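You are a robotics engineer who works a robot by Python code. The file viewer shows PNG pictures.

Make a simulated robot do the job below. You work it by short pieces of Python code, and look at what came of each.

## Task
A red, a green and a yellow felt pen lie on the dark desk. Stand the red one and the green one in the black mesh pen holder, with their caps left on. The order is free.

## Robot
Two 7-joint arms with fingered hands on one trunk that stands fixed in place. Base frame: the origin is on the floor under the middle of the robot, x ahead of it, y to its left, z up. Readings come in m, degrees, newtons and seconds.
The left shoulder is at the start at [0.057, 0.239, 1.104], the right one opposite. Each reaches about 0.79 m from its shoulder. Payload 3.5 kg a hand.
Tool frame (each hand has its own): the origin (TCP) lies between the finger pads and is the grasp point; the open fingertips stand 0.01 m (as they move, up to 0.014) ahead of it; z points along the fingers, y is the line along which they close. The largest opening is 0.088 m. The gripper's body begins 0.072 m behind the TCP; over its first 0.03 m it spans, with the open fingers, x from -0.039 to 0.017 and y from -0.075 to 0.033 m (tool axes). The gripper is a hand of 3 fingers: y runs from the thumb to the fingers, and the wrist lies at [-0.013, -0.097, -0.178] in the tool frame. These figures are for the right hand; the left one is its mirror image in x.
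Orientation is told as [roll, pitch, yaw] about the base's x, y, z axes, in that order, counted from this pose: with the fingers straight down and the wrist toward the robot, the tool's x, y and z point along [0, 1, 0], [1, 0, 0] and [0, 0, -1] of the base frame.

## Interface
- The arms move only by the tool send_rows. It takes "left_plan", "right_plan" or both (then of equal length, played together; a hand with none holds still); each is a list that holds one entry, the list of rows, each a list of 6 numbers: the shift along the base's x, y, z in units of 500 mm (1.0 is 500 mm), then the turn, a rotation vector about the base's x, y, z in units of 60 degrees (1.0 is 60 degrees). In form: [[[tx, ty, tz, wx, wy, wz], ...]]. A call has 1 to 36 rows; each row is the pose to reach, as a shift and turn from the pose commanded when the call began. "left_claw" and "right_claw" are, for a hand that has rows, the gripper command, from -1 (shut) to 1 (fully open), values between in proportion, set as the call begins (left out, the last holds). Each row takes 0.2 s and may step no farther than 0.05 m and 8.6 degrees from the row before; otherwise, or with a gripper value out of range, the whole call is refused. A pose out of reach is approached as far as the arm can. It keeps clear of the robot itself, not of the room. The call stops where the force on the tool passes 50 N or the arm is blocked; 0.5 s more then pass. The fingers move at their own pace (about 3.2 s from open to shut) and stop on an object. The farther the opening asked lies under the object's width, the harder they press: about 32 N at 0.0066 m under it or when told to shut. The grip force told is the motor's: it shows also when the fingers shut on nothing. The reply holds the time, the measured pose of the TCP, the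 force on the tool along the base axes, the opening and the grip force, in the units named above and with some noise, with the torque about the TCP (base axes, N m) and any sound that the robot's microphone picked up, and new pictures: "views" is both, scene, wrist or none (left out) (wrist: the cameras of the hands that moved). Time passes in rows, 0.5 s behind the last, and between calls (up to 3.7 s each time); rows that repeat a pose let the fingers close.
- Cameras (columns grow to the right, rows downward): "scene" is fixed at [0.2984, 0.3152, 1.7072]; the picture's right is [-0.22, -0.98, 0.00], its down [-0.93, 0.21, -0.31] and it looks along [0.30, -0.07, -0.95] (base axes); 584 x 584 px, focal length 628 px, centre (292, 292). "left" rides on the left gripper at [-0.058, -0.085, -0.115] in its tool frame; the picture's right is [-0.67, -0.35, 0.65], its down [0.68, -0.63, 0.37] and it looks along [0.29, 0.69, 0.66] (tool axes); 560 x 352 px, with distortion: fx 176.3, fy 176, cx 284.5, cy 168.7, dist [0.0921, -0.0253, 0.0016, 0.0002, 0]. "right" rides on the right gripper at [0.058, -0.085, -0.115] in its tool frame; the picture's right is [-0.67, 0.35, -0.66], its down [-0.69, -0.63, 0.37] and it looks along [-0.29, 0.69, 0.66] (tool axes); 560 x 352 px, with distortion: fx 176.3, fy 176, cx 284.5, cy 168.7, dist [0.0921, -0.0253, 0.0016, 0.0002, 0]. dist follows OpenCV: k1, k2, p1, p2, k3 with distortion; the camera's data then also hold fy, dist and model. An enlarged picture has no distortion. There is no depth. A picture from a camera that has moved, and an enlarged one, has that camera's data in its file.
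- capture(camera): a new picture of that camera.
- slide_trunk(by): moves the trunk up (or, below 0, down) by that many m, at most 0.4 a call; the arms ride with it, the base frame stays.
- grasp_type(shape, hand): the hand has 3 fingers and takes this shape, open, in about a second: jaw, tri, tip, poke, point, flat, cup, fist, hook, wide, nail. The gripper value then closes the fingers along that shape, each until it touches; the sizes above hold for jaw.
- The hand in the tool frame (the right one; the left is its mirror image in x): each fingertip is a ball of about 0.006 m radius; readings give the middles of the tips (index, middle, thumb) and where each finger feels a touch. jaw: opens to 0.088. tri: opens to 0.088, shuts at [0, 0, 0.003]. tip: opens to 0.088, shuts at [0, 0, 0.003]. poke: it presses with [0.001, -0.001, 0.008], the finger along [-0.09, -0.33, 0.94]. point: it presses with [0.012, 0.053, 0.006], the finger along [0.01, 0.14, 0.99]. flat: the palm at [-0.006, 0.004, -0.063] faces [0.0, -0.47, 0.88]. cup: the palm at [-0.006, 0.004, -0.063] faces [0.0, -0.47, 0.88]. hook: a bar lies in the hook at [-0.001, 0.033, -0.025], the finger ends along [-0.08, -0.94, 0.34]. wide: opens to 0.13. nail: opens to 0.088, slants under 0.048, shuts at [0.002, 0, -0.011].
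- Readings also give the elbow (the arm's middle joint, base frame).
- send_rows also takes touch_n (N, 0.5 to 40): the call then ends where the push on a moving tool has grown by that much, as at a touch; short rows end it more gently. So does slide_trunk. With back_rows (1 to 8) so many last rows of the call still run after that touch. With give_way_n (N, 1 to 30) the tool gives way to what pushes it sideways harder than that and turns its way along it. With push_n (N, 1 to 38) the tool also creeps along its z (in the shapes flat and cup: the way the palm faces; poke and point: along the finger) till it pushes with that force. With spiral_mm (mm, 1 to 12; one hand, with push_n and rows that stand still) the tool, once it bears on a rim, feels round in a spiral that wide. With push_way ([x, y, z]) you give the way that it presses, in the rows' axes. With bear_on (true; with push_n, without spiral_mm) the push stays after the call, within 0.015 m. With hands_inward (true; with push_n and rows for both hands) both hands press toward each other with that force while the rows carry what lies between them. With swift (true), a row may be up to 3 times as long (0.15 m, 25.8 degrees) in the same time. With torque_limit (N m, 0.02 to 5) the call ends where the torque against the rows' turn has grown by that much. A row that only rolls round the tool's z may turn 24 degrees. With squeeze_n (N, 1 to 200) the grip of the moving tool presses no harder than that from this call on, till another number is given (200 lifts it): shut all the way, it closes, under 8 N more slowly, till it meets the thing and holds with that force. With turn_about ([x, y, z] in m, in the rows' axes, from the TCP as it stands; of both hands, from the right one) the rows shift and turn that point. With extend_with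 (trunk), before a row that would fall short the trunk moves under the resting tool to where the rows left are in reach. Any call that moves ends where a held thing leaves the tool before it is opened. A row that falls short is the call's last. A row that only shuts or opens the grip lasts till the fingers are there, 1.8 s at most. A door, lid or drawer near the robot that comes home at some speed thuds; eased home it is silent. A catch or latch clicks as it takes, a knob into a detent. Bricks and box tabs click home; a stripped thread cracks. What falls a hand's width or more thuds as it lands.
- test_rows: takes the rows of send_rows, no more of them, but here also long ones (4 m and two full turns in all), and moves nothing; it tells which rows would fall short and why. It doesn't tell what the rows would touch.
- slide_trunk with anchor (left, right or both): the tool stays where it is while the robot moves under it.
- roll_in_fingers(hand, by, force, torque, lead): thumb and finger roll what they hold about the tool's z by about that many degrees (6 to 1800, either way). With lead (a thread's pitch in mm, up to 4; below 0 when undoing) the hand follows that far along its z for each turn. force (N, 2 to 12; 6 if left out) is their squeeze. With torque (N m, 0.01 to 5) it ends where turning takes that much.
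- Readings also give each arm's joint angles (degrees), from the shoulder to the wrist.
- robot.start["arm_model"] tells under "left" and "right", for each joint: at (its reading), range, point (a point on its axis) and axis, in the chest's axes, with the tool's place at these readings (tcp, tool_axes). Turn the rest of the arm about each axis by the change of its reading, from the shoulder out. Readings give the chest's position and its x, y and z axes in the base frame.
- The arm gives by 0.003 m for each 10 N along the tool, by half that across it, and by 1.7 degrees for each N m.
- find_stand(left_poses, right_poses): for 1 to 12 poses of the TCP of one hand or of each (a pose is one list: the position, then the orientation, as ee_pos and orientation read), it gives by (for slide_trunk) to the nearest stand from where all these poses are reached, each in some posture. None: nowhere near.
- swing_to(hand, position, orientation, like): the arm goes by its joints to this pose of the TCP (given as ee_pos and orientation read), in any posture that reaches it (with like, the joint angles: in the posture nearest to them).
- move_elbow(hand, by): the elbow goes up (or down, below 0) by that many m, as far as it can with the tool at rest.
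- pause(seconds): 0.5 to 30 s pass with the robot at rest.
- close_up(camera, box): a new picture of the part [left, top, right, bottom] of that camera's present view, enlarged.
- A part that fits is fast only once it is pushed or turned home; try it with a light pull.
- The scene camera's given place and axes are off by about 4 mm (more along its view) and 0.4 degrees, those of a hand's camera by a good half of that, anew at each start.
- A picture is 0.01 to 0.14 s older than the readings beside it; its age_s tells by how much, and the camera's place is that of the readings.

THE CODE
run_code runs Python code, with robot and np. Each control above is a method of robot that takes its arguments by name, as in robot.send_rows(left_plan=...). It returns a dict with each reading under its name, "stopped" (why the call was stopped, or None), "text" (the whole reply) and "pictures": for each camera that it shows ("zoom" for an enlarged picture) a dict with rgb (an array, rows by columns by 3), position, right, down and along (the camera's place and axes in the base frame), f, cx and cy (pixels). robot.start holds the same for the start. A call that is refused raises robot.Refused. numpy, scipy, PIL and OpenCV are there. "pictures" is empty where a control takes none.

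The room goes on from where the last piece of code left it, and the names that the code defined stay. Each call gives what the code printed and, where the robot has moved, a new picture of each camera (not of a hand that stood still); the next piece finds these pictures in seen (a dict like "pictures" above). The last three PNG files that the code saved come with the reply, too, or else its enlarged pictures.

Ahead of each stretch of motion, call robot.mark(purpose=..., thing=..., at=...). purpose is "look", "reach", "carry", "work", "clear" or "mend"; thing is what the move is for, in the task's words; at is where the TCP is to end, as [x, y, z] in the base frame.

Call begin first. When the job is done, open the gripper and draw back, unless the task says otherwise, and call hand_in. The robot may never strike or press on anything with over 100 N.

Request:
begin()

```text
The code runs in /workdir/runs/start0.
time: 0.0
left_ee_pos: [0.32, 0.4615, 1.0671]
left_orientation: [0.1, -0.1, -0.2]
left_wrist_force: [0.1, -1.1, 0.5]
left_wrist_torque: [-0.01, -0.01, -0.03]
left_width: 0.0873
left_gripper_force: 0.1
left_shape: jaw
left_fingertips: [[-0.0051, 0.0487, 0.0019], [0.0086, 0.0501, 0.003], [0.0001, -0.05, 0.0006]]
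left_joint angles: [-34.5, 76.5, 78.3, 126.1, 127.3, -103.2, 50.3]
left_elbow: [-0.0131, 0.5315, 1.097]
right_ee_pos: [0.4001, 0.0602, 1.1015]
right_orientation: [0.0, 0.1, 0.0]
right_wrist_force: [-0.7, 0.7, 0.1]
right_wrist_torque: [-0.02, 0.0, 0.0]
right_width: 0.0876
right_gripper_force: 0.1
right_shape: jaw
right_fingertips: [[0.005, 0.0486, 0.0019], [-0.0096, 0.0495, 0.0027], [0.0001, -0.0502, 0.0007]]
right_joint angles: [132.5, 36.4, -76.0, 110.7, -128.7, 112.0, -113.1]
right_elbow: [0.3359, -0.2409, 1.2995]
trunk travel left (down, up): [-0.185, 0.27]
chest position: [0.031, 0.002, 1.1048]
chest axes: [[0.9811, -0.0006, -0.1934], [0.0002, 1.0, -0.0018], [0.1934, 0.0018, 0.9811]]
at 0 s; pictures: scene, right, left
```

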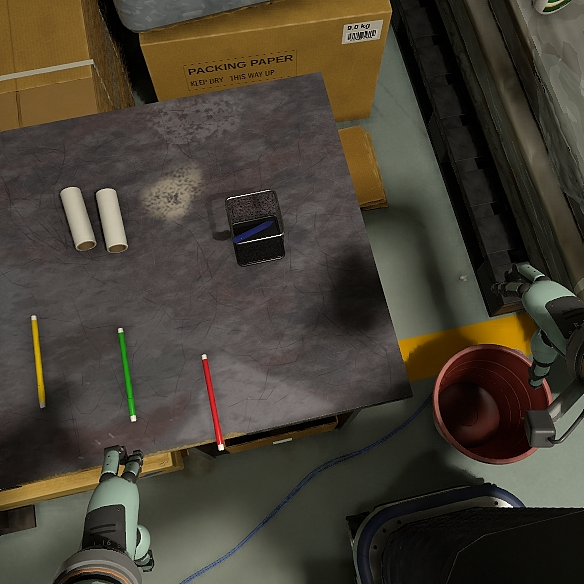

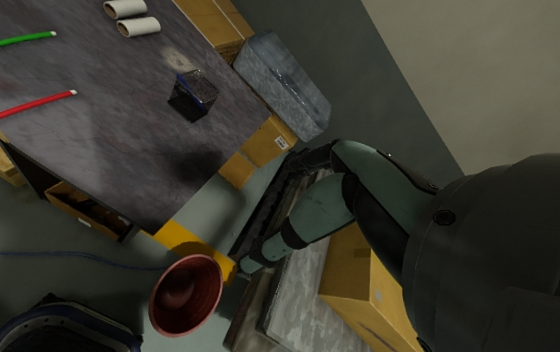

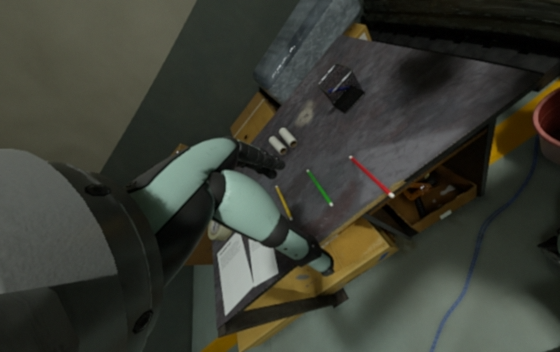

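```python
import json
print(robot.start.keys())
print(robot.start['arm_model'])
for k,p in robot.start['pictures'].items():
    print(k,{a:(b if a!='rgb' else b.shape) for a,b in p.items()})
from PIL import Image
z1=robot.close_up(camera='scene',box=[205,175,305,275])
z2=robot.close_up(camera='scene',box=[100,315,250,465])
z3=robot.close_up(camera='right',box=[150,55,240,135])
for z in (z1,z2,z3): print(z['text'],{a:(b if a!='rgb' else b.shape) for a,b in z['pictures']['zoom'].items()})
```

```text
dict_keys(['stopped', 'text', 'time', 'left_ee_pos', 'left_orientation', 'left_wrist_force', 'left_wrist_torque', 'left_width', 'left_gripper_force', 'left_shape', 'left_fingertips', 'left_joint angles', 'left_elbow', 'right_ee_pos', 'right_orientation', 'right_wrist_force', 'right_wrist_torque', 'right_width', 'right_gripper_force', 'right_shape', 'right_fingertips', 'right_joint angles', 'right_elbow', 'trunk travel left (down, up)', 'chest position', 'chest axes', 'pictures', 'arm_model'])
{'left': {'at': [-34.53, 76.47, 78.27, 126.13, 127.26, -103.23, 50.29], 'range': [[-66.0, 170.0], [-23.0, 147.0], [-147.0, 147.0], [2.0, 144.0], [-164.0, 164.0], [-164.0, 164.0], [-172.0, 172.0]], 'point': [[0.0372, 0.171, 0.0011], [0.0259, 0.2373, 0.0046], [-0.0002, 0.3228, -0.0087], [-0.0427, 0.531, -0.0194], [0.0246, 0.5298, 0.0489], [0.1587, 0.4695, 0.176], [0.1997, 0.4696, 0.1394]], 'axis': [[0.001, -0.9548, -0.2972], [0.825, 0.1688, -0.5394], [0.2896, -0.9458, 0.147], [0.7091, 0.1089, -0.6966], [-0.69, 0.3105, -0.6538], [-0.8169, -0.5526, -0.1654], [-0.7459, -0.0019, 0.6661]], 'slides': [False, False, False, False, False, False, False], 'tcp': [0.2884, 0.4572, 0.0205], 'tool_axes': [[0.0002, 1.0, 0.0031], [0.9808, -0.0008, 0.1948], [0.1948, 0.003, -0.9808]]}, 'right': {'at': [132.46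, 36.36, -76.01, 110.7, -128.7, 112.02, -113.09], 'range': [[-66.0, 170.0], [-23.0, 147.0], [-147.0, 147.0], [2.0, 144.0], [-164.0, 164.0], [-164.0, 164.0], [-172.0, 172.0]], 'point': [[0.0374, -0.175, 0.0005], [0.052, -0.2326, 0.0323], [0.1148, -0.244, 0.0962], [0.2634, -0.242, 0.2485], [0.2665, -0.1463, 0.255], [0.2317, 0.0427, 0.2258], [0.2727, 0.0428, 0.1891]], 'axis': [[-0.0003, -0.9559, 0.2938], [0.6768, -0.2165, -0.7036], [0.6952, -0.1263, 0.7076], [-0.7152, -0.024, 0.6985], [-0.1792, 0.9723, -0.1501], [-0.1589, 0.3422, -0.9261], [0.7451, 0.0025, -0.667]], 'slides': [False, False, False, False, False, False, False], 'tcp': [0.3612, 0.0559, 0.0701], 'tool_axes': [[-0.0008, 1.0, 0.0029], [0.9811, 0.0002, 0.1936], [0.1936, 0.003, -0.9811]]}}
scene {'position': array([0.2984, 0.3152, 1.7072]), 'right': array([-0.2195, -0.9756,  0.    ]), 'down': array([-0.9285,  0.2089, -0.3071]), 'along': array([ 0.2996, -0.0674, -0.9517]), 'f': 628.5, 'cx': 292.0, 'cy': 292.0, 'age_s': 0.043, 'rgb': (584, 584, 3)}
right {'position': array([0.3155, 0.118 , 1.2173]), 'right': array([ 0.3495, -0.6692,  0.6557]), 'down': array([-0.6301, -0.6859, -0.3641]), 'along': array([ 0.6934, -0.2859, -0.6614]), 'f': 176.3, 'cx': 284.5, 'cy': 168.7, 'fy': 176.0, 'dist': array([ 0.0921, -0.0253,  0.0016,  0.0002,  0.    ]), 'model': 'radial', 'age_s': 0.034, 'rgb': (352, 560, 3)}
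left {'position': array([0.2346, 0.4021, 1.1807]), 'right': array([-0.3509, -0.6701, -0.6542]), 'down': array([-0.6291,  0.6861, -0.3654]), 'along': array([ 0.6937,  0.2833, -0.6622]), 'f': 176.3, 'cx': 284.5, 'cy': 168.7, 'fy': 176.0, 'dist': array([ 0.0921, -0.0253,  0.0016,  0.0002,  0.    ]), 'model': 'radial', 'age_s': 0.048, 'rgb': (352, 560, 3)}
5.84 times; it has an f, cx and cy of its own {'position': array([0.2984, 0.3152, 1.7072]), 'right': array([-0.2195, -0.9756,  0.    ]), 'down': array([-0.9285,  0.2089, -0.3071]), 'along': array([ 0.2996, -0.0674, -0.9517]), 'f': 3670.2, 'cx': 508.1, 'cy': 683.3, 'age_s': 0.043, 'rgb': (584, 584, 3)}
3.89 times; it has an f, cx and cy of its own {'position': array([0.2984, 0.3152, 1.7072]), 'right': array([-0.2195, -0.9756,  0.    ]), 'down': array([-0.9285,  0.2089, -0.3071]), 'along': array([ 0.2996, -0.0674, -0.9517]), 'f': 2446.8, 'cx': 747.5, 'cy': -89.5, 'age_s': 0.043, 'rgb': (584, 584, 3)}
4.50 times; it has an f, cx and cy of its own {'position': array([0.3155, 0.118 , 1.2173]), 'right': array([ 0.3495, -0.6692,  0.6557]), 'down': array([-0.6301, -0.6859, -0.3641]), 'along': array([ 0.6934, -0.2859, -0.6614]), 'f': 793.1, 'cx': 666.8, 'cy': 495.9, 'age_s': 0.034, 'rgb': (350, 560, 3)}
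at 0 s; pictures: 002_zoom.png, 003_zoom.png, 004_zoom.png
```

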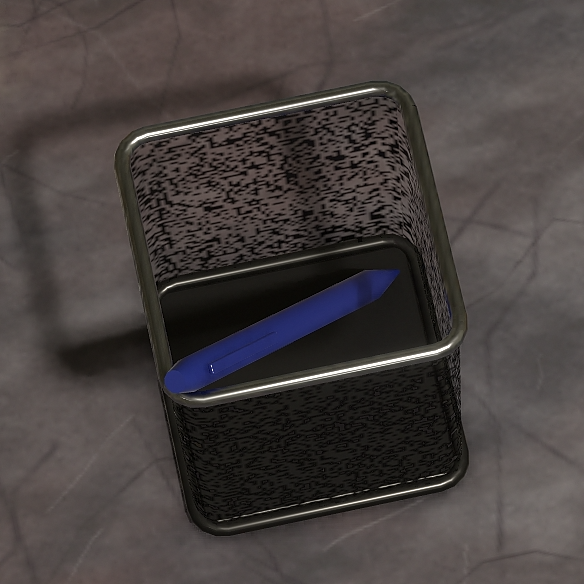

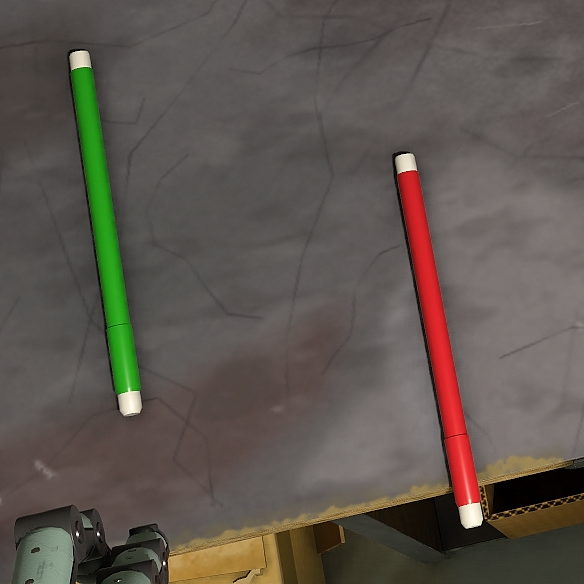

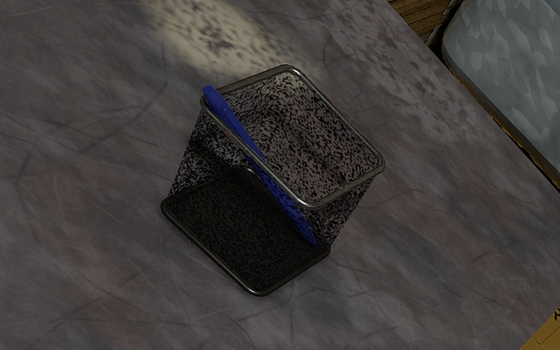

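```python
Z1=z1['pictures']['zoom'];Z2=z2['pictures']['zoom'];Z3=z3['pictures']['zoom']
Z4=robot.close_up(camera='left',box=[285,140,415,220])['pictures']['zoom']
Z5=robot.close_up(camera='right',box=[0,20,150,130])['pictures']['zoom']
Z6=robot.close_up(camera='left',box=[295,55,395,120])['pictures']['zoom']
for z in (Z4,Z5,Z6): print({a:(b if a!='rgb' else b.shape) for a,b in z.items()})
```

```text
{'position': array([0.2346, 0.4021, 1.1807]), 'right': array([-0.3509, -0.6701, -0.6542]), 'down': array([-0.6291,  0.6861, -0.3654]), 'along': array([ 0.6937,  0.2833, -0.6622]), 'f': 775.1, 'cx': 3.5, 'cy': 125.9, 'age_s': 0.048, 'rgb': (350, 560, 3)}
{'position': array([0.3155, 0.118 , 1.2173]), 'right': array([ 0.3495, -0.6692,  0.6557]), 'down': array([-0.6301, -0.6859, -0.3641]), 'along': array([ 0.6934, -0.2859, -0.6614]), 'f': 573.8, 'cx': 929.5, 'cy': 468.3, 'age_s': 0.034, 'rgb': (350, 560, 3)}
{'position': array([0.2346, 0.4021, 1.1807]), 'right': array([-0.3509, -0.6701, -0.6542]), 'down': array([-0.6291,  0.6861, -0.3654]), 'along': array([ 0.6937,  0.2833, -0.6622]), 'f': 973.6, 'cx': -42.8, 'cy': 610.8, 'age_s': 0.048, 'rgb': (350, 560, 3)}
at 0 s; pictures: 005_zoom.png, 006_zoom.png, 007_zoom.png
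```

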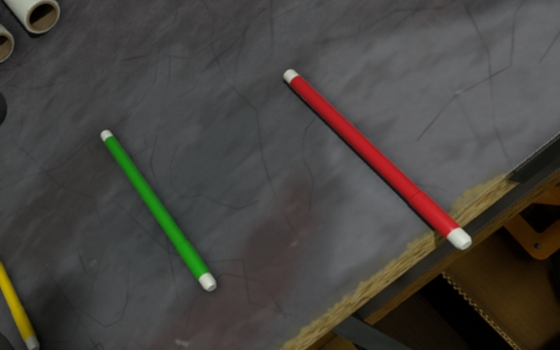

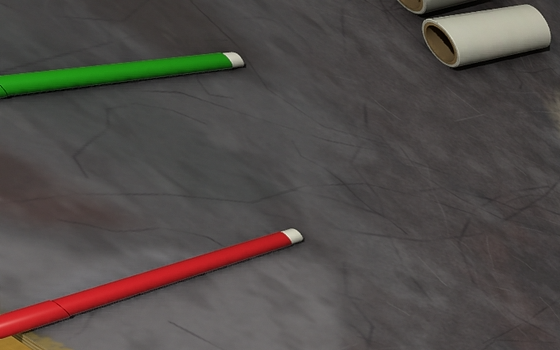

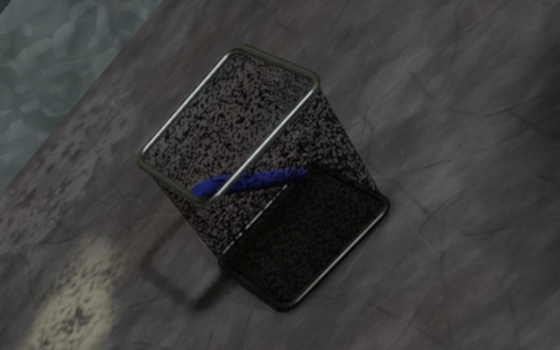

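```python
np.set_printoptions(precision=4,suppress=True)
def ray(P,u,v):
    d=np.array(P['along'])+np.array(P['right'])*(u-P['cx'])/P['f']+np.array(P['down'])*(v-P['cy'])/P.get('fy',P['f'])
    return np.array(P['position']),d/np.linalg.norm(d)
def tri(*obs):
    A=np.zeros((3,3));b=np.zeros(3);rs=[ray(*o) for o in obs]
    for o,d in rs:
        M=np.eye(3)-np.outer(d,d);A+=M;b+=M@o
    x=np.linalg.solve(A,b)
    return x,np.array([np.linalg.norm(np.cross(x-o,d)) for o,d in rs])
def onz(P,u,v,z):
    o,d=ray(P,u,v);return o+d*(z-o[2])/d[2]
def proj(P,x):
    d=np.array(x)-P['position'];zz=d@P['along']
    return np.array([P['cx']+P['f']*(d@P['right'])/zz,P['cy']+P.get('fy',P['f'])*(d@P['down'])/zz])
print('red far',tri((Z2,405,162),(Z4,290.5,76),(Z5,292,236)))
print('red near',tri((Z2,471,515),(Z4,459,238)))
print('red cap line',tri((Z2,456,436),(Z4,413,196),(Z5,61,308)))
print('green far',tri((Z2,80.5,59),(Z4,107,135),(Z5,234,60)))
print('green near',tri((Z2,130,402),(Z4,207,282)))
print('green cap line',tri((Z2,119,325),(Z5,3,87)))
print('rim near-left',tri((Z1,183,398),(Z3,203,101),(Z6,208,204)))
print('rim near-right',tri((Z1,457,340),(Z3,310,206),(Z6,318,80)))
print('rim far-right',tri((Z1,398,91),(Z3,384,165),(Z6,236,48)))
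print('rim far-left',tri((Z1,126,143),(Z3,288,68),(Z6,140,159)))
print('base near-left',tri((Z1,203,527),(Z3,164,206),(Z6,285,308)))
print('base near-right',tri((Z1,461,479),(Z3,259,294),(Z6,388,204)))
print('blue top',tri((Z1,174,382),(Z3,208,91),(Z6,199,190)))
print('blue tip',tri((Z1,400,270),(Z3,319,247),(Z6,309,172)))
```

```text
red far (array([0.5293, 0.3997, 0.7463]), array([0.0043, 0.0034, 0.0027]))
red near (array([0.3846, 0.3997, 0.767 ]), array([0.002, 0.002]))
red cap line (array([0.42  , 0.4001, 0.7453]), array([0.0042, 0.0036, 0.0025]))
green far (array([0.6005, 0.5207, 0.7451]), array([0.0042, 0.0036, 0.0024]))
green near (array([0.4569, 0.5198, 0.7556]), array([0.0027, 0.0027]))
green cap line (array([0.4926, 0.5266, 0.7346]), array([0.0017, 0.0017]))
rim near-left (array([0.6649, 0.315 , 0.8418]), array([0.0031, 0.0024, 0.0017]))
rim near-right (array([0.6641, 0.2422, 0.8439]), array([0.0045, 0.0034, 0.0024]))
rim far-right (array([0.7368, 0.2422, 0.8426]), array([0.0042, 0.0037, 0.0027]))
rim far-left (array([0.7368, 0.3155, 0.8419]), array([0.003 , 0.0028, 0.0027]))
base near-left (array([0.6662, 0.3157, 0.7468]), array([0.0048, 0.0035, 0.0028]))
base near-right (array([0.6631, 0.2421, 0.7503]), array([0.0053, 0.004 , 0.0024]))
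blue top (array([0.6656, 0.3151, 0.8507]), array([0.0042, 0.0031, 0.0027]))
blue tip (array([0.7284, 0.2463, 0.7513]), array([0.0044, 0.0038, 0.0025]))
at 0 s; pictures: none, as the robot has not moved
```

```python
from scipy.spatial.transform import Rotation as Rot, Slerp
R0=np.array([[0,1,0],[1,0,0],[0,0,-1]],float).T
def rpy2R(o): return Rot.from_euler('xyz',o,degrees=True).as_matrix()@R0
def R2rpy(R): return Rot.from_matrix(R@R0.T).as_euler('xyz',degrees=True)
def rv(v): return Rot.from_rotvec(np.radians(v)).as_matrix()
def mkrows(p0,Ra,poses):
    return [list(map(float,np.r_[(p-p0)/0.5,np.degrees(Rot.from_matrix(R@Ra.T).as_rotvec())/60])) for p,R in poses]
def lin(pa,Ra,pb,Rb,n):
    s=Slerp([0,1],Rot.from_matrix([Ra,Rb]))
    return [(pa+(pb-pa)*t,s(t).as_matrix()) for t in np.arange(1,n+1)/n]
def Rhold(head,dip=0):
    # tool x down, tool z horizontal at heading, dipped by dip
    R=np.array([[0,0,-1],[0,1,0],[1,0,0]],float).T
    return rv([0,0,head])@rv([0,dip,0])@R
p0=np.array(robot.start['left_ee_pos']);Ra=rpy2R(robot.start['left_orientation'])
for yaw,gx in ((-90,0.44),(90,0.49)):
  for head in (-90,-60,-30,0):
    Rg=rpy2R([0,0,yaw]);pg=np.array([gx,0.40,0.745])
    ph=np.array([0.70,0.28,0.98])
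    poses=lin(p0,Ra,pg+[0,0,.08],Rg,10)+lin(pg+[0,0,.08],Rg,pg,Rg,2)+lin(pg,Rg,pg+[0,0,.08],Rg,2)+lin(pg+[0,0,.08],Rg,ph,Rhold(head),16)+lin(ph,Rhold(head),ph-[0,0,.11],Rhold(head),3)
    try:
        r=robot.test_rows(left_plan=[mkrows(p0,Ra,poses)]);print(yaw,head,r['text'])
    except Exception as e: print(yaw,head,'ERR',e)
print(r)
```

```text
-90 -90 left hand would fall short: row 32, 33 (row 32: the arm is stretched; short by 0.021 m and 0.0 degrees; the last pose is in reach with the trunk moved by -0.1 m; with extend_with the robot looks for a place from which the rows are in reach)
left fingertips at the last pose, as now bent (base frame): [[0.747, 0.276, 0.876], [0.748, 0.275, 0.862], [0.648, 0.278, 0.871]]
-90 -60 every row is in reach
left fingertips at the last pose, as now bent (base frame): [[0.742, 0.301, 0.876], [0.743, 0.301, 0.862], [0.656, 0.253, 0.871]]
-90 -30 every row is in reach
left fingertips at the last pose, as now bent (base frame): [[0.725, 0.32, 0.876], [0.726, 0.32, 0.862], [0.674, 0.235, 0.871]]
-90 0 every row is in reach
left fingertips at the last pose, as now bent (base frame): [[0.7, 0.328, 0.876], [0.701, 0.329, 0.862], [0.699, 0.229, 0.871]]
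90 -90 left hand would fall short: row 32, 33 (row 32: the arm is stretched; short by 0.024 m and 0.0 degrees; the last pose is in reach with the trunk moved by -0.1 m; with extend_with the robot looks for a place from which the rows are in reach)
left fingertips at the last pose, as now bent (base frame): [[0.747, 0.276, 0.876], [0.748, 0.275, 0.862], [0.648, 0.278, 0.871]]
90 -60 every row is in reach
left fingertips at the last pose, as now bent (base frame): [[0.742, 0.301, 0.876], [0.743, 0.301, 0.862], [0.656, 0.253, 0.871]]
90 -30 left hand would fall short: row 15, 16, 17, 18, 19, 20, 21, 22, 23, 24, 25, 26, 27, 28, 29, 30, 31, 32, 33 (row 15: joint 3, 7 at its end (1 is at the shoulder); short by 0.005 m and 2.0 degrees; another posture of the arm reaches the last pose; with extend_with the robot looks for a place from which the rows are in reach)
left fingertips at the last pose, as now bent (base frame): [[0.725, 0.32, 0.876], [0.726, 0.32, 0.862], [0.674, 0.235, 0.871]]
90 0 left hand would fall short: row 15, 16, 17, 18, 19, 20, 21, 22, 23, 24, 25, 26, 27, 28, 29, 30, 31, 32, 33 (row 15: joint 3, 7 at its end (1 is at the shoulder); short by 0.008 m and 3.0 degrees; another posture of the arm reaches the last pose; with extend_with the robot looks for a place from which the rows are in reach)
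left fingertips at the last pose, as now bent (base frame): [[0.7, 0.328, 0.876], [0.701, 0.329, 0.862], [0.699, 0.229, 0.871]]
{'stopped': None, 'text': 'left hand would fall short: row 15, 16, 17, 18, 19, 20, 21, 22, 23, 24, 25, 26, 27, 28, 29, 30, 31, 32, 33 (row 15: joint 3, 7 at its end (1 is at the shoulder); short by 0.008 m and 3.0 degrees; another posture of the arm reaches the last pose; with extend_with the robot looks for a place from which the rows are in reach)\nleft fingertips at the last pose, as now bent (base frame): [[0.7, 0.328, 0.876], [0.701, 0.329, 0.862], [0.699, 0.229, 0.871]]', 'left hand would fall short': 'row 15, 16, 17, 18, 19, 20, 21, 22, 23, 24, 25, 26, 27, 28, 29, 30, 31, 32, 33 (row 15: joint 3, 7 at its end (1 is at the shoulder); short by 0.008 m and 3.0 degrees; another posture of the arm reaches the last pose; with extend_with the robot looks for a place from which the rows are in reach)', 'left fingertips at the last pose, as now bent (base frame)': [[0.7, 0.328, 0.876], [0.701, 0.329, 0.862], [0.699, 0.229, 0.871]], 'pictures': {}}
at 0 s; pictures: scene
```

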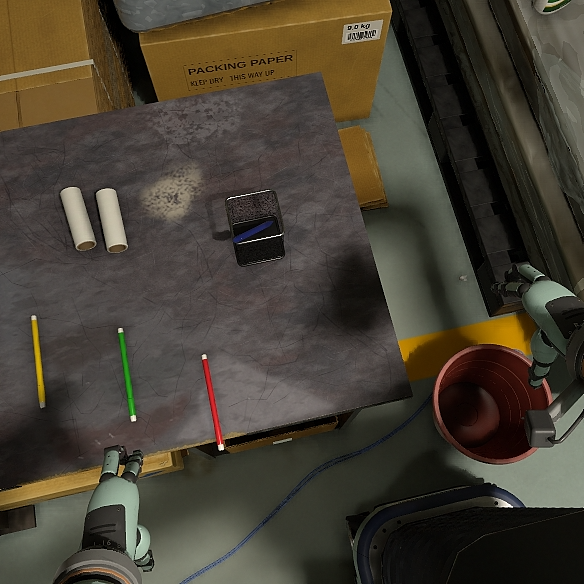

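```python
AM=robot.start['arm_model']['left']
def fk(q,cp=None,ca=None):
    cp=np.array(robot.start['chest position'] if cp is None else cp);C=np.array(robot.start['chest axes'] if ca is None else ca).T
    R=np.eye(3);t=np.zeros(3);pts=[];axs=[]
    for i in range(7):
        a=np.array(AM['axis'][i]);a/=np.linalg.norm(a);p=np.array(AM['point'][i])
        pts.append(cp+C@(R@p+t));axs.append(C@R@a)
        Ri=rv(a*(q[i]-AM['at'][i]));t=R@(p-Ri@p)+t;R=R@Ri
    return cp+C@(R@np.array(AM['tcp'])+t),C@R@np.array(AM['tool_axes']).T,np.array(pts),np.array(axs)
rng=np.array(AM['range'])
def ik(q,p,R,k=0.02):
    q=np.array(q,float)
    for it in range(30):
        pp,RR,pts,axs=fk(q)
        e=np.r_[p-pp,0.3*Rot.from_matrix(R@RR.T).as_rotvec()]
        J=np.vstack([np.cross(axs,pp-pts).T,0.3*axs.T])
        Ji=J.T@np.linalg.inv(J@J.T+1e-5*np.eye(6))
        g=-((q-rng.mean(1))/(np.ptp(rng,axis=1)/2))**5*k
        q=np.clip(q+np.degrees(Ji@e+(np.eye(7)-Ji@J)@g*(it<10)),rng[:,0],rng[:,1])
    return q,np.linalg.norm(e)
print(fk(AM['at'])[:2])
for yaw,gx,head in ((-90,0.44,-60),(-90,0.44,-75),(90,0.49,-60)):
    Rg=rpy2R([0,0,yaw]);pg=np.array([gx,0.40,0.745]);ph=np.array([0.70,0.28,0.98])
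    poses=lin(p0,Ra,pg+[0,0,.08],Rg,10)+lin(pg+[0,0,.08],Rg,pg,Rg,2)+lin(pg,Rg,pg+[0,0,.08],Rg,2)+lin(pg+[0,0,.08],Rg,ph,Rhold(head),16)+lin(ph,Rhold(head),ph-[0,0,.11],Rhold(head),3)
    q=np.array(AM['at']);print(yaw,head)
    for i,(p,R) in enumerate(poses):
        q,e=ik(q,p,R)
        if i in (4,9,11,17,21,25,29,32): 
            pts=fk(q)[2];print(i,q.round(0),round(e,4),'elbow',pts[3].round(3),'wrist',pts[5].round(3))
```

```text
(array([0.318 , 0.4591, 1.0683]), array([[ 0.001 ,  0.9999,  0.0014],
       [ 1.    , -0.001 ,  0.0011],
       [ 0.0012,  0.0014, -0.9999]]))
-90 -60
4 [-11.  75.  36. 113. 130. -92.  -5.] 0.0 elbow [0.048 0.536 1.037] wrist [0.32  0.508 1.124]
9 [  25.   66.   -6.   87.  139. -111.  -45.] 0.0 elbow [0.166 0.505 0.984] wrist [0.453 0.497 1.003]
11 [  23.   57.   -7.   79.  128. -108.  -54.] 0.0 elbow [0.166 0.481 0.94 ] wrist [0.453 0.497 0.923]
17 [  37.   60.   -9.   66.  152. -109.  -29.] 0.0 elbow [0.219 0.478 0.977] wrist [0.501 0.53  0.988]
21 [ 40.  50.   0.  59. 148. -95. -11.] 0.0 elbow [0.241 0.447 0.95 ] wrist [0.517 0.526 0.963]
25 [ 38.  41.   7.  68. 131. -65.   8.] 0.0 elbow [0.239 0.416 0.913] wrist [0.518 0.476 0.95 ]
29 [ 40.  42.  -8.  80.  93. -22.  54.] 0.0 elbow [0.246 0.415 0.918] wrist [0.527 0.385 0.967]
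32 [ 37.  25.   6.  64. 114. -33.  15.] 0.0 elbow [0.243 0.348 0.869] wrist [0.527 0.385 0.857]
-90 -75
4 [-11.  75.  36. 113. 130. -92.  -5.] 0.0 elbow [0.048 0.536 1.037] wrist [0.32  0.508 1.124]
9 [  25.   66.   -6.   87.  139. -111.  -45.] 0.0 elbow [0.166 0.505 0.984] wrist [0.453 0.497 1.003]
11 [  23.   57.   -7.   79.  128. -108.  -54.] 0.0 elbow [0.166 0.481 0.94 ] wrist [0.453 0.497 0.923]
17 [  41.   60.  -13.   63.  154. -113.  -27.] 0.0 elbow [0.232 0.475 0.986] wrist [0.515 0.526 0.993]
21 [  49.   51.   -6.   48.  154. -108.   -9.] 0.0 elbow [0.273 0.437 0.975] wrist [0.545 0.529 0.972]
25 [ 49.  42.   4.  51. 141. -86.   9.] 0.0 elbow [0.281 0.409 0.949] wrist [0.555 0.495 0.958]
29 [ 47.  36.   4.  63. 120. -53.  33.] 0.0 elbow [0.279 0.386 0.924] wrist [0.56  0.427 0.967]
32 [ 48.  27.  14.  43. 125. -63.  11.] 0.0 elbow [0.29  0.344 0.907] wrist [0.56  0.427 0.857]
90 -60
4 [-37. 105.  44. 130.  89. -92. 121.] 0.0 elbow [0.095 0.529 1.183] wrist [0.327 0.371 1.124]
9 [-66. 147.  49.  94. 108. -86. 168.] 0.04 elbow [0.272 0.424 1.202] wrist [0.477 0.328 1.025]
11 [-66. 147.  41.  89. 102. -70. 169.] 0.1375 elbow [0.271 0.427 1.199] wrist [0.477 0.375 1.006]
17 [-62. 143.  48. 102.  84. -63. 167.] 0.0 elbow [0.256 0.436 1.214] wrist [0.451 0.32  1.038]
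21 [-66. 137.  55. 102.  52. -40. 172.] 0.0275 elbow [0.235 0.46  1.205] wrist [0.447 0.344 1.05 ]
25 [-66. 131.  77. 105.   6. -39. 172.] 0.3174 elbow [0.214 0.472 1.214] wrist [0.445 0.311 1.158]
29 [-66. 135.  86. 102. -20. -54. 172.] 0.5114 elbow [0.23  0.458 1.219] wrist [0.454 0.28  1.199]
32 [-66. 141.  81. 108. -12. -85. 172.] 0.6246 elbow [0.253 0.439 1.216] wrist [0.44  0.23  1.155]
at 0 s; pictures: none, as the robot has not moved
```

```python
import cv2
def projN(P,X):
    d=np.asarray(X)-P['position'];zz=d@P['along'];x=d@P['right']/zz;y=d@P['down']/zz
    if 'dist' in P:
        k1,k2,p1,p2,k3=P['dist'];r2=x*x+y*y;s=1+k1*r2+k2*r2**2+k3*r2**3
        x,y=x*s+2*p1*x*y+p2*(r2+2*x*x),y*s+p1*(r2+2*y*y)+2*p2*x*y
    return np.stack([P['cx']+P['f']*x,P['cy']+P.get('fy',P['f'])*y],-1)
def rect(P,z,xr=(0.36,0.90),yr=(0.05,0.70),res=0.001):
    xs=np.arange(xr[1],xr[0],-res);ys=np.arange(yr[1],yr[0],-res)
    X=np.stack(list(np.meshgrid(xs,ys,indexing='ij'))+[np.full((len(xs),len(ys)),z)],-1)
    uv=(projN(P,X)-0.5).astype(np.float32)
    return cv2.remap(np.ascontiguousarray(P['rgb']),uv[...,0],uv[...,1],cv2.INTER_LINEAR),X
S=robot.close_up(camera='scene',box=[10,100,400,490])['pictures']['zoom']
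L=robot.close_up(camera='left',box=[255,40,540,230])['pictures']['zoom']
Rr=robot.close_up(camera='right',box=[0,0,280,235])['pictures']['zoom']
ims=[rect(P,0.742)[0] for P in (S,L,Rr)]
Image.fromarray(np.hstack(ims)).save('rect.png')
```

```text
at 0 s; pictures: rect.png
```

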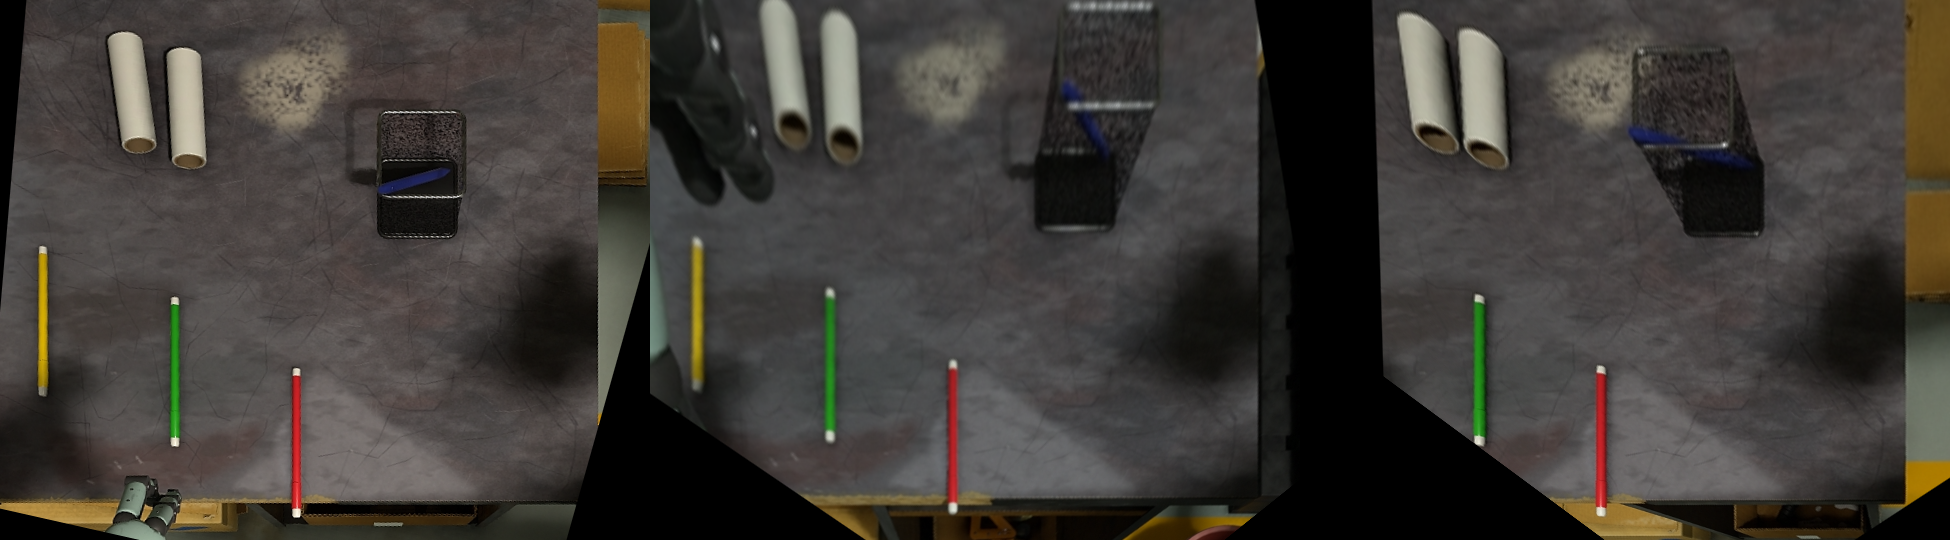

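```python
from scipy.optimize import least_squares
def hp(im):
    g=cv2.cvtColor(im,cv2.COLOR_RGB2GRAY).astype(np.float32)
    return cv2.GaussianBlur(g,(0,0),1.5)-cv2.GaussianBlur(g,(0,0),8)
def match(Pa,Pb,z=0.742,w=24,s=14,thr=0.7,step=30):
    A,X=rect(Pa,z);B,_=rect(Pb,z);a=hp(A);b=hp(B);out=[]
    bad=(np.ptp(A.astype(int),axis=2)>45)|(A.min(2)>175)|(A.max(2)<25)|(B.max(2)<25)|(np.ptp(B.astype(int),axis=2)>45)
    bad|=(X[...,0]>0.65)&(X[...,1]>0.18)&(X[...,1]<0.37);bad|=(X[...,0]>0.72)&(X[...,1]>0.48);bad|=X[...,0]<0.405
    for i in range(w+s,a.shape[0]-w-s,step):
        for j in range(w+s,a.shape[1]-w-s,step):
            if bad[i-w-5:i+w+6,j-w-5:j+w+6].any(): continue
            r=cv2.matchTemplate(b[i-w-s:i+w+s+1,j-w-s:j+w+s+1],a[i-w:i+w+1,j-w:j+w+1],cv2.TM_CCOEFF_NORMED)
            k,l=np.unravel_index(r.argmax(),r.shape)
            if r.max()<thr or min(k,l)==0 or max(k,l)==2*s: continue
            dk=0.5*(r[k-1,l]-r[k+1,l])/(r[k-1,l]-2*r[k,l]+r[k+1,l]);dl=0.5*(r[k,l-1]-r[k,l+1])/(r[k,l-1]-2*r[k,l]+r[k,l+1])
            xa=X[i,j];xb=xa-np.array([k+dk-s,l+dl-s,0])*0.001
            out.append((xa-Pa['position'],xb-Pb['position']))
    return np.array(out)
mSL=match(S,L);mSR=match(S,Rr);mLR=match(L,Rr);print(len(mSL),len(mSR),len(mLR))
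def hit(P,c,d,z):
    o=P['position']+c[:3];d=d@rv(c[3:]).T
    return o+d*((z-o[2])/d[...,2])[...,None]
def res(x):
    cs,cl,cr,z=x[:6],x[6:12],x[12:18],x[18]
    r=[((hit(Pa,ca,m[:,0],z)-hit(Pb,cb,m[:,1],z))[:,:2]/0.001).ravel() for Pa,ca,Pb,cb,m in ((S,cs,L,cl,mSL),(S,cs,Rr,cr,mSR),(L,cl,Rr,cr,mLR))]
    return np.concatenate(r+[cs/[.004,.004,.006,.4,.4,.4],cl/[.0025,.0025,.0025,.27,.27,.27],cr/[.0025,.0025,.0025,.27,.27,.27]])
sol=least_squares(res,np.r_[np.zeros(18),0.742],x_scale='jac');print(sol.x,np.sqrt(np.mean(sol.fun**2)),np.sqrt(np.diag(np.linalg.inv(sol.jac.T@sol.jac))))
CS=sol.x[:6];zd=sol.x[18]
def fix(P,c):
    Q=dict(P);Q['position']=P['position']+c[:3]
    for k in('right','down','along'):Q[k]=rv(c[3:])@P[k]
    return Q
F2=fix(Z2,CS)
for n,uv in dict(rfar=(404,153),rcap=(456,436),rnear=(473,527),gfar=(79.5,50),gcap=(119,325),gnear=(131.5,414),rl=(418,290),rr=(440,286)).items(): print(n,onz(F2,*uv,zd+0.0045))
F1=fix(Z1,CS);F3=fix(Z3,sol.x[12:18]);F6=fix(Z6,sol.x[6:12])
print('rim near-left',tri((F1,183,398),(F3,203,101),(F6,208,204)))
print('rim near-right',tri((F1,457,340),(F3,310,206),(F6,318,80)))
print('rim far-right',tri((F1,398,91),(F3,384,165),(F6,236,48)))
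print('rim far-left',tri((F1,126,143),(F3,288,68),(F6,140,159)))
print('blue top',tri((F1,174,382),(F3,208,91),(F6,199,190)))
print('blue tip',tri((F1,400,270),(F3,319,247),(F6,309,172)))
```

```text
82 73 70
[ 0.0006  0.0007  0.0014 -0.2934 -0.0441 -0.0144 -0.0005 -0.0009 -0.0008
  0.3322  0.0843  0.011   0.0002  0.0007  0.0006  0.2477  0.004  -0.0363
  0.7432] 0.136194172310142 [0.0028 0.003  0.0045 0.2069 0.2034 0.1707 0.0018 0.0021 0.0019 0.1165
 0.0945 0.171  0.0018 0.0021 0.0018 0.1154 0.1114 0.1709 0.0048]
rfar [0.533  0.3992 0.7477]
rcap [0.419  0.3993 0.7477]
rnear [0.3841 0.3993 0.7477]
gfar [0.6035 0.5197 0.7477]
gcap [0.4899 0.52   0.7477]
gnear [0.4548 0.5201 0.7477]
rl [0.4778 0.4035 0.7477]
rr [0.4774 0.3948 0.7477]
rim near-left (array([0.6657, 0.3149, 0.8412]), array([0.0009, 0.0008, 0.0009]))
rim near-right (array([0.6658, 0.2419, 0.8422]), array([0.0006, 0.0004, 0.0003]))
rim far-right (array([0.7389, 0.2419, 0.8406]), array([0.0003, 0.0005, 0.0004]))
rim far-left (array([0.738 , 0.3153, 0.8411]), array([0.0013, 0.0016, 0.0003]))
blue top (array([0.6665, 0.3149, 0.8501]), array([0.0004, 0.0002, 0.0003]))
blue tip (array([0.7305, 0.2461, 0.7489]), array([0.0008, 0.0005, 0.0009]))
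at 0 s; pictures: none, as the robot has not moved
```

```python
cmd={'p':p0.copy(),'R':Ra.copy()}
LOG=[]
def ease(n):
    t=np.arange(1,n+1)/n
    return t*t*(3-2*t)*0.75+t*0.25
def bez(P,t):
    P=[np.array(p,float) for p in P]
    while len(P)>1:P=[a+(b-a)*t for a,b in zip(P,P[1:])]
    return P[0]
def path(pts,Rb,n,pa=None,Ra=None,rot=(0,1)):
    pa=cmd['p'] if pa is None else pa;Ra=cmd['R'] if Ra is None else Ra
    s=Slerp([0,1],Rot.from_matrix([Ra,Rb]))
    return [(bez([pa]+list(pts),t),s(np.clip((t-rot[0])/(rot[1]-rot[0]),0,1)).as_matrix()) for t in ease(n)]
def steps(poses):
    pp=[(cmd['p'],cmd['R'])]+poses
    return max(np.linalg.norm(a[0]-b[0]) for a,b in zip(pp,pp[1:])),max(np.degrees(Rot.from_matrix(a[1]@b[1].T).magnitude()) for a,b in zip(pp,pp[1:]))
def show(r):
    print('stopped',r['stopped'])
    print('\n'.join(l for l in r['text'].split('\n') if not l.startswith('right')))
def go(poses,**kw):
    r=robot.send_rows(left_plan=[mkrows(cmd['p'],cmd['R'],poses)],**kw)
    if r['stopped'] or 'push_n' in kw:
        cmd['p']=np.array(r['left_ee_pos']);cmd['R']=rpy2R(r['left_orientation'])
    else: cmd['p'],cmd['R']=poses[-1][0].copy(),poses[-1][1].copy()
    LOG.append(r);show(r);return r
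def claw(w): return w/0.044-1
Rg=rpy2R([0,0,-90])
hov=np.array([0.430,0.3993,0.785])
P=path([[0.41,0.41,0.96],hov+[0,0,0.07],hov],Rg,15);print(steps(P))
print(robot.test_rows(left_plan=[mkrows(cmd['p'],cmd['R'],P)])['text'])
robot.mark(purpose='reach',thing='red felt pen',at=[0.430,0.3993,0.748])
r=robot.grasp_type(shape='nail',hand='left');show(r)
r=go(P,left_claw=claw(0.021))
```

```text
(np.float64(0.030395658148667157), np.float64(8.22170489626969))
every row is in reach
left fingertips at the last pose, as now bent (base frame): [[0.423, 0.349, 0.784], [0.437, 0.348, 0.783], [0.428, 0.448, 0.785]]
stopped None
time: 0.9
left_ee_pos: [0.32, 0.4619, 1.0672]
left_orientation: [0.0, 0.0, -0.2]
left_wrist_force: [0.1, -0.8, -0.1]
left_wrist_torque: [0.02, 0.01, 0.02]
left_width: 0.088
left_gripper_force: 0.0
left_shape: nail
left_fingertips: [[-0.0001, 0.0491, 0.002], [0.0078, -0.003, -0.0344], [0.0001, -0.05, 0.0006]]
left_joint angles: [-34.5, 76.5, 78.3, 126.0, 127.4, -103.3, 50.2]
left_elbow: [-0.0131, 0.5315, 1.097]
trunk travel left (down, up): [-0.185, 0.27]
chest position: [0.031, 0.002, 1.1048]
chest axes: [[0.9811, -0.0003, -0.1933], [0.0, 1.0, -0.0018], [0.1933, 0.0018, 0.9811]]
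stopped None
time: 5.1
left_ee_pos: [0.4288, 0.3972, 0.7855]
left_orientation: [-0.1, 0.2, -89.8]
left_wrist_force: [-0.6, 1.0, -0.5]
left_wrist_torque: [-0.02, -0.02, 0.02]
left_width: 0.0209
left_gripper_force: 0.0
left_shape: nail
left_fingertips: [[-0.0016, 0.0163, -0.01], [0.0081, -0.0027, -0.0401], [-0.0013, -0.0167, -0.0124]]
left_joint angles: [20.8, 64.2, -7.0, 87.9, 133.9, -105.2, -49.7]
left_elbow: [0.1512, 0.5022, 0.9742]
left joints allow a turn about the tool's z of: [180.0, -280.0]
trunk travel left (down, up): [-0.185, 0.27]
chest position: [0.0309, 0.0015, 1.1063]
chest axes: [[0.9812, -0.0003, -0.1932], [0.0, 1.0, -0.0017], [0.1932, 0.0017, 0.9812]]
at 5 s; pictures: scene, left
```

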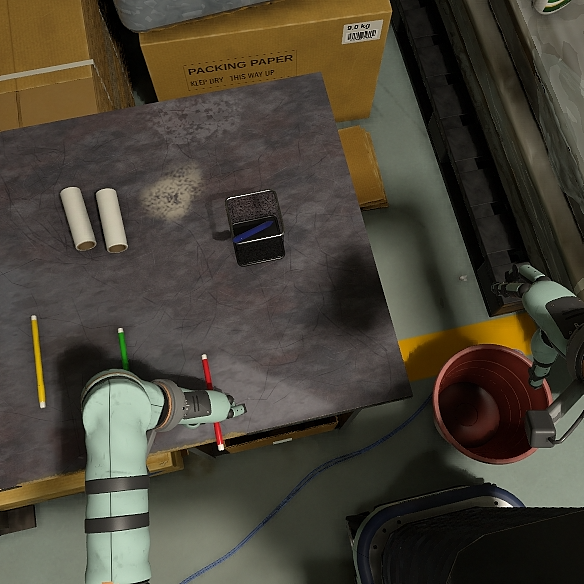

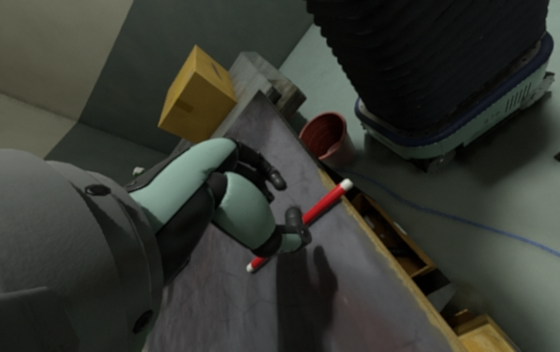

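```python
H1=robot.close_up(camera='left',box=[220,150,380,285])['pictures']['zoom']
print({a:(b if a!='rgb' else b.shape) for a,b in H1.items()})
def overlay(P,pts,name,scale=2):
    im=cv2.resize(np.ascontiguousarray(P['rgb']),None,fx=scale,fy=scale,interpolation=cv2.INTER_CUBIC)
    for x in pts:
        u=projN(P,x)*scale;cv2.circle(im,(int(u[0]),int(u[1])),3,(0,255,255),-1)
    Image.fromarray(im).save(name)
def tips(r): return np.array(r['left_ee_pos'])+np.array(r['left_fingertips'])@rpy2R(r['left_orientation']).T
overlay(H1,[[0.533,0.3992,0.7477],[0.419,0.3993,0.7477],[0.3841,0.3993,0.7477]]+list(tips(r)),'o.png',3)
```

```text
{'position': array([0.3708, 0.4819, 0.9008]), 'right': array([-0.6738,  0.348 , -0.6519]), 'down': array([ 0.6806,  0.6356, -0.3643]), 'along': array([ 0.2876, -0.6891, -0.6651]), 'f': 471.0, 'cx': 240.5, 'cy': 49.8, 'age_s': 0.027, 'rgb': (350, 560, 3)}
at 5 s; pictures: o.png
```

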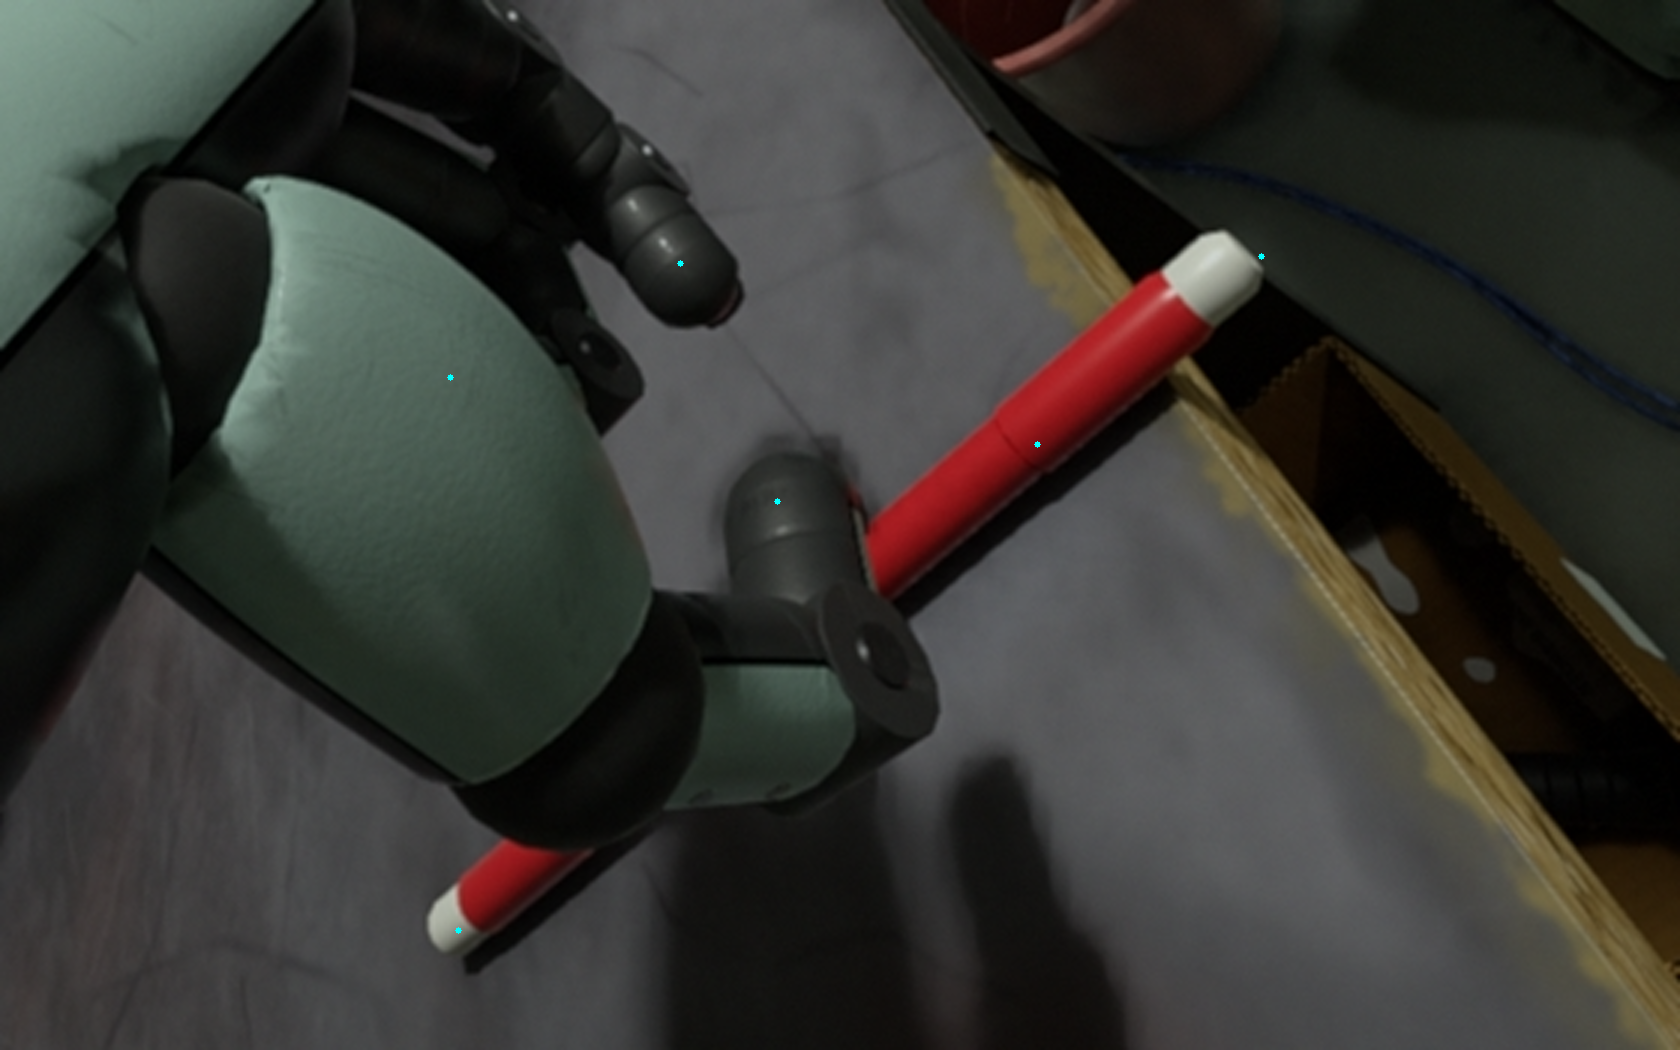

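```python
for n,uv in dict(near=(1243/3,247/3),cap=(1022/3,441/3),far=(440/3,933/3)).items(): print(n,onz(H1,*uv,0.7477))
cmd['p']=np.array(r['left_ee_pos'])
tgt=np.array([0.4315,0.3988,0.748])
r=go(path([tgt+[0,0,0.02],tgt],Rg,4))
r=go([(cmd['p'],cmd['R'])]*6,push_n=3)
```

```text
near [0.3849 0.3969 0.7477]
cap [0.4204 0.3976 0.7477]
far [0.5368 0.3976 0.7477]
stopped None
time: 6.4
left_ee_pos: [0.431, 0.3991, 0.7492]
left_orientation: [-0.1, 0.2, -89.8]
left_wrist_force: [0.7, -0.1, 1.0]
left_wrist_torque: [0.0, 0.04, -0.01]
left_width: 0.0209
left_gripper_force: 0.1
left_shape: nail
left_fingertips: [[-0.0016, 0.0163, -0.01], [0.0081, -0.0027, -0.0401], [-0.0013, -0.0167, -0.0124]]
left_joint angles: [21.0, 60.0, -8.3, 83.3, 129.6, -104.1, -54.3]
left_elbow: [0.1557, 0.4901, 0.9531]
left joints allow a turn about the tool's z of: [180.0, -270.0]
trunk travel left (down, up): [-0.185, 0.27]
chest position: [0.031, 0.0016, 1.1063]
chest axes: [[0.9812, -0.0003, -0.1932], [0.0, 1.0, -0.0018], [0.1932, 0.0017, 0.9812]]
stopped None
time: 7.8
left_ee_pos: [0.4315, 0.3989, 0.7452]
left_orientation: [-0.1, 0.1, -89.8]
left_wrist_force: [1.2, -1.6, 3.1]
left_mean force: [0.38, 0.01, 0.96]
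left_wrist_torque: [-0.04, 0.01, 0.04]
left_width: 0.0215
left_gripper_force: 0.1
left_shape: nail
left_fingertips: [[-0.0022, 0.0163, -0.0106], [0.0081, -0.0027, -0.0401], [-0.0013, -0.0167, -0.0124]]
left_touch: [[-0.0048, 0.0126, -0.0047], -, -]
left_joint angles: [21.1, 59.5, -8.4, 82.6, 129.1, -103.9, -54.8]
left_elbow: [0.1566, 0.4909, 0.9484]
left joints allow a turn about the tool's z of: [180.0, -270.0]
trunk travel left (down, up): [-0.185, 0.27]
chest position: [0.0308, 0.0011, 1.1064]
chest axes: [[0.9812, -0.0003, -0.193], [0.0, 1.0, -0.0014], [0.193, 0.0013, 0.9812]]
at 8 s; pictures: scene, left
```

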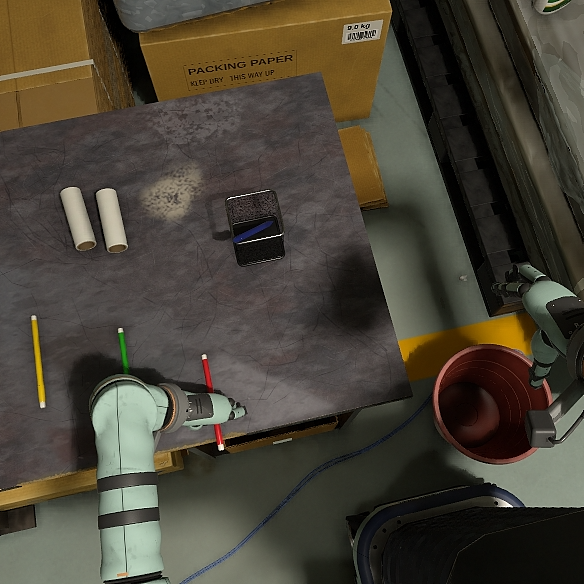

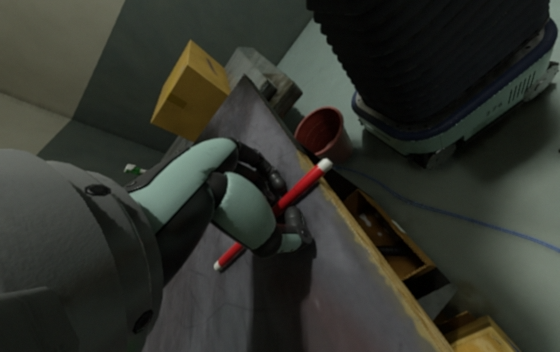

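```python
cmd['R']=Rg.copy()
r=go([(cmd['p'],cmd['R'])]*6,push_n=3,squeeze_n=5,left_claw=-1)
H2=robot.close_up(camera='left',box=[200,145,360,280])['pictures']['zoom'];overlay(H2,tips(r),'o.png',2)
```

```text
stopped None
time: 10.2
left_ee_pos: [0.4313, 0.3991, 0.7452]
left_orientation: [-0.1, 0.2, -89.8]
left_wrist_force: [0.8, -0.4, 3.3]
left_mean force: [0.67, -0.61, 2.99]
left_wrist_torque: [0.0, 0.03, 0.01]
left_width: 0.004
left_gripper_force: 4.7
left_shape: nail
left_fingertips: [[-0.0041, 0.006, -0.011], [0.0092, -0.0019, -0.0468], [-0.0022, -0.0096, -0.0121]]
left_touch: [[-0.0045, 0.004, -0.0082], -, [-0.0021, -0.0063, -0.0105]]
left_joint angles: [21.1, 59.5, -8.4, 82.7, 129.1, -103.9, -54.8]
left_elbow: [0.1566, 0.4909, 0.9484]
left joints allow a turn about the tool's z of: [180.0, -270.0]
trunk travel left (down, up): [-0.185, 0.27]
chest position: [0.0308, 0.0011, 1.1064]
chest axes: [[0.9812, -0.0003, -0.193], [0.0, 1.0, -0.0014], [0.193, 0.0013, 0.9812]]
at 10 s; pictures: scene, left, o.png
```

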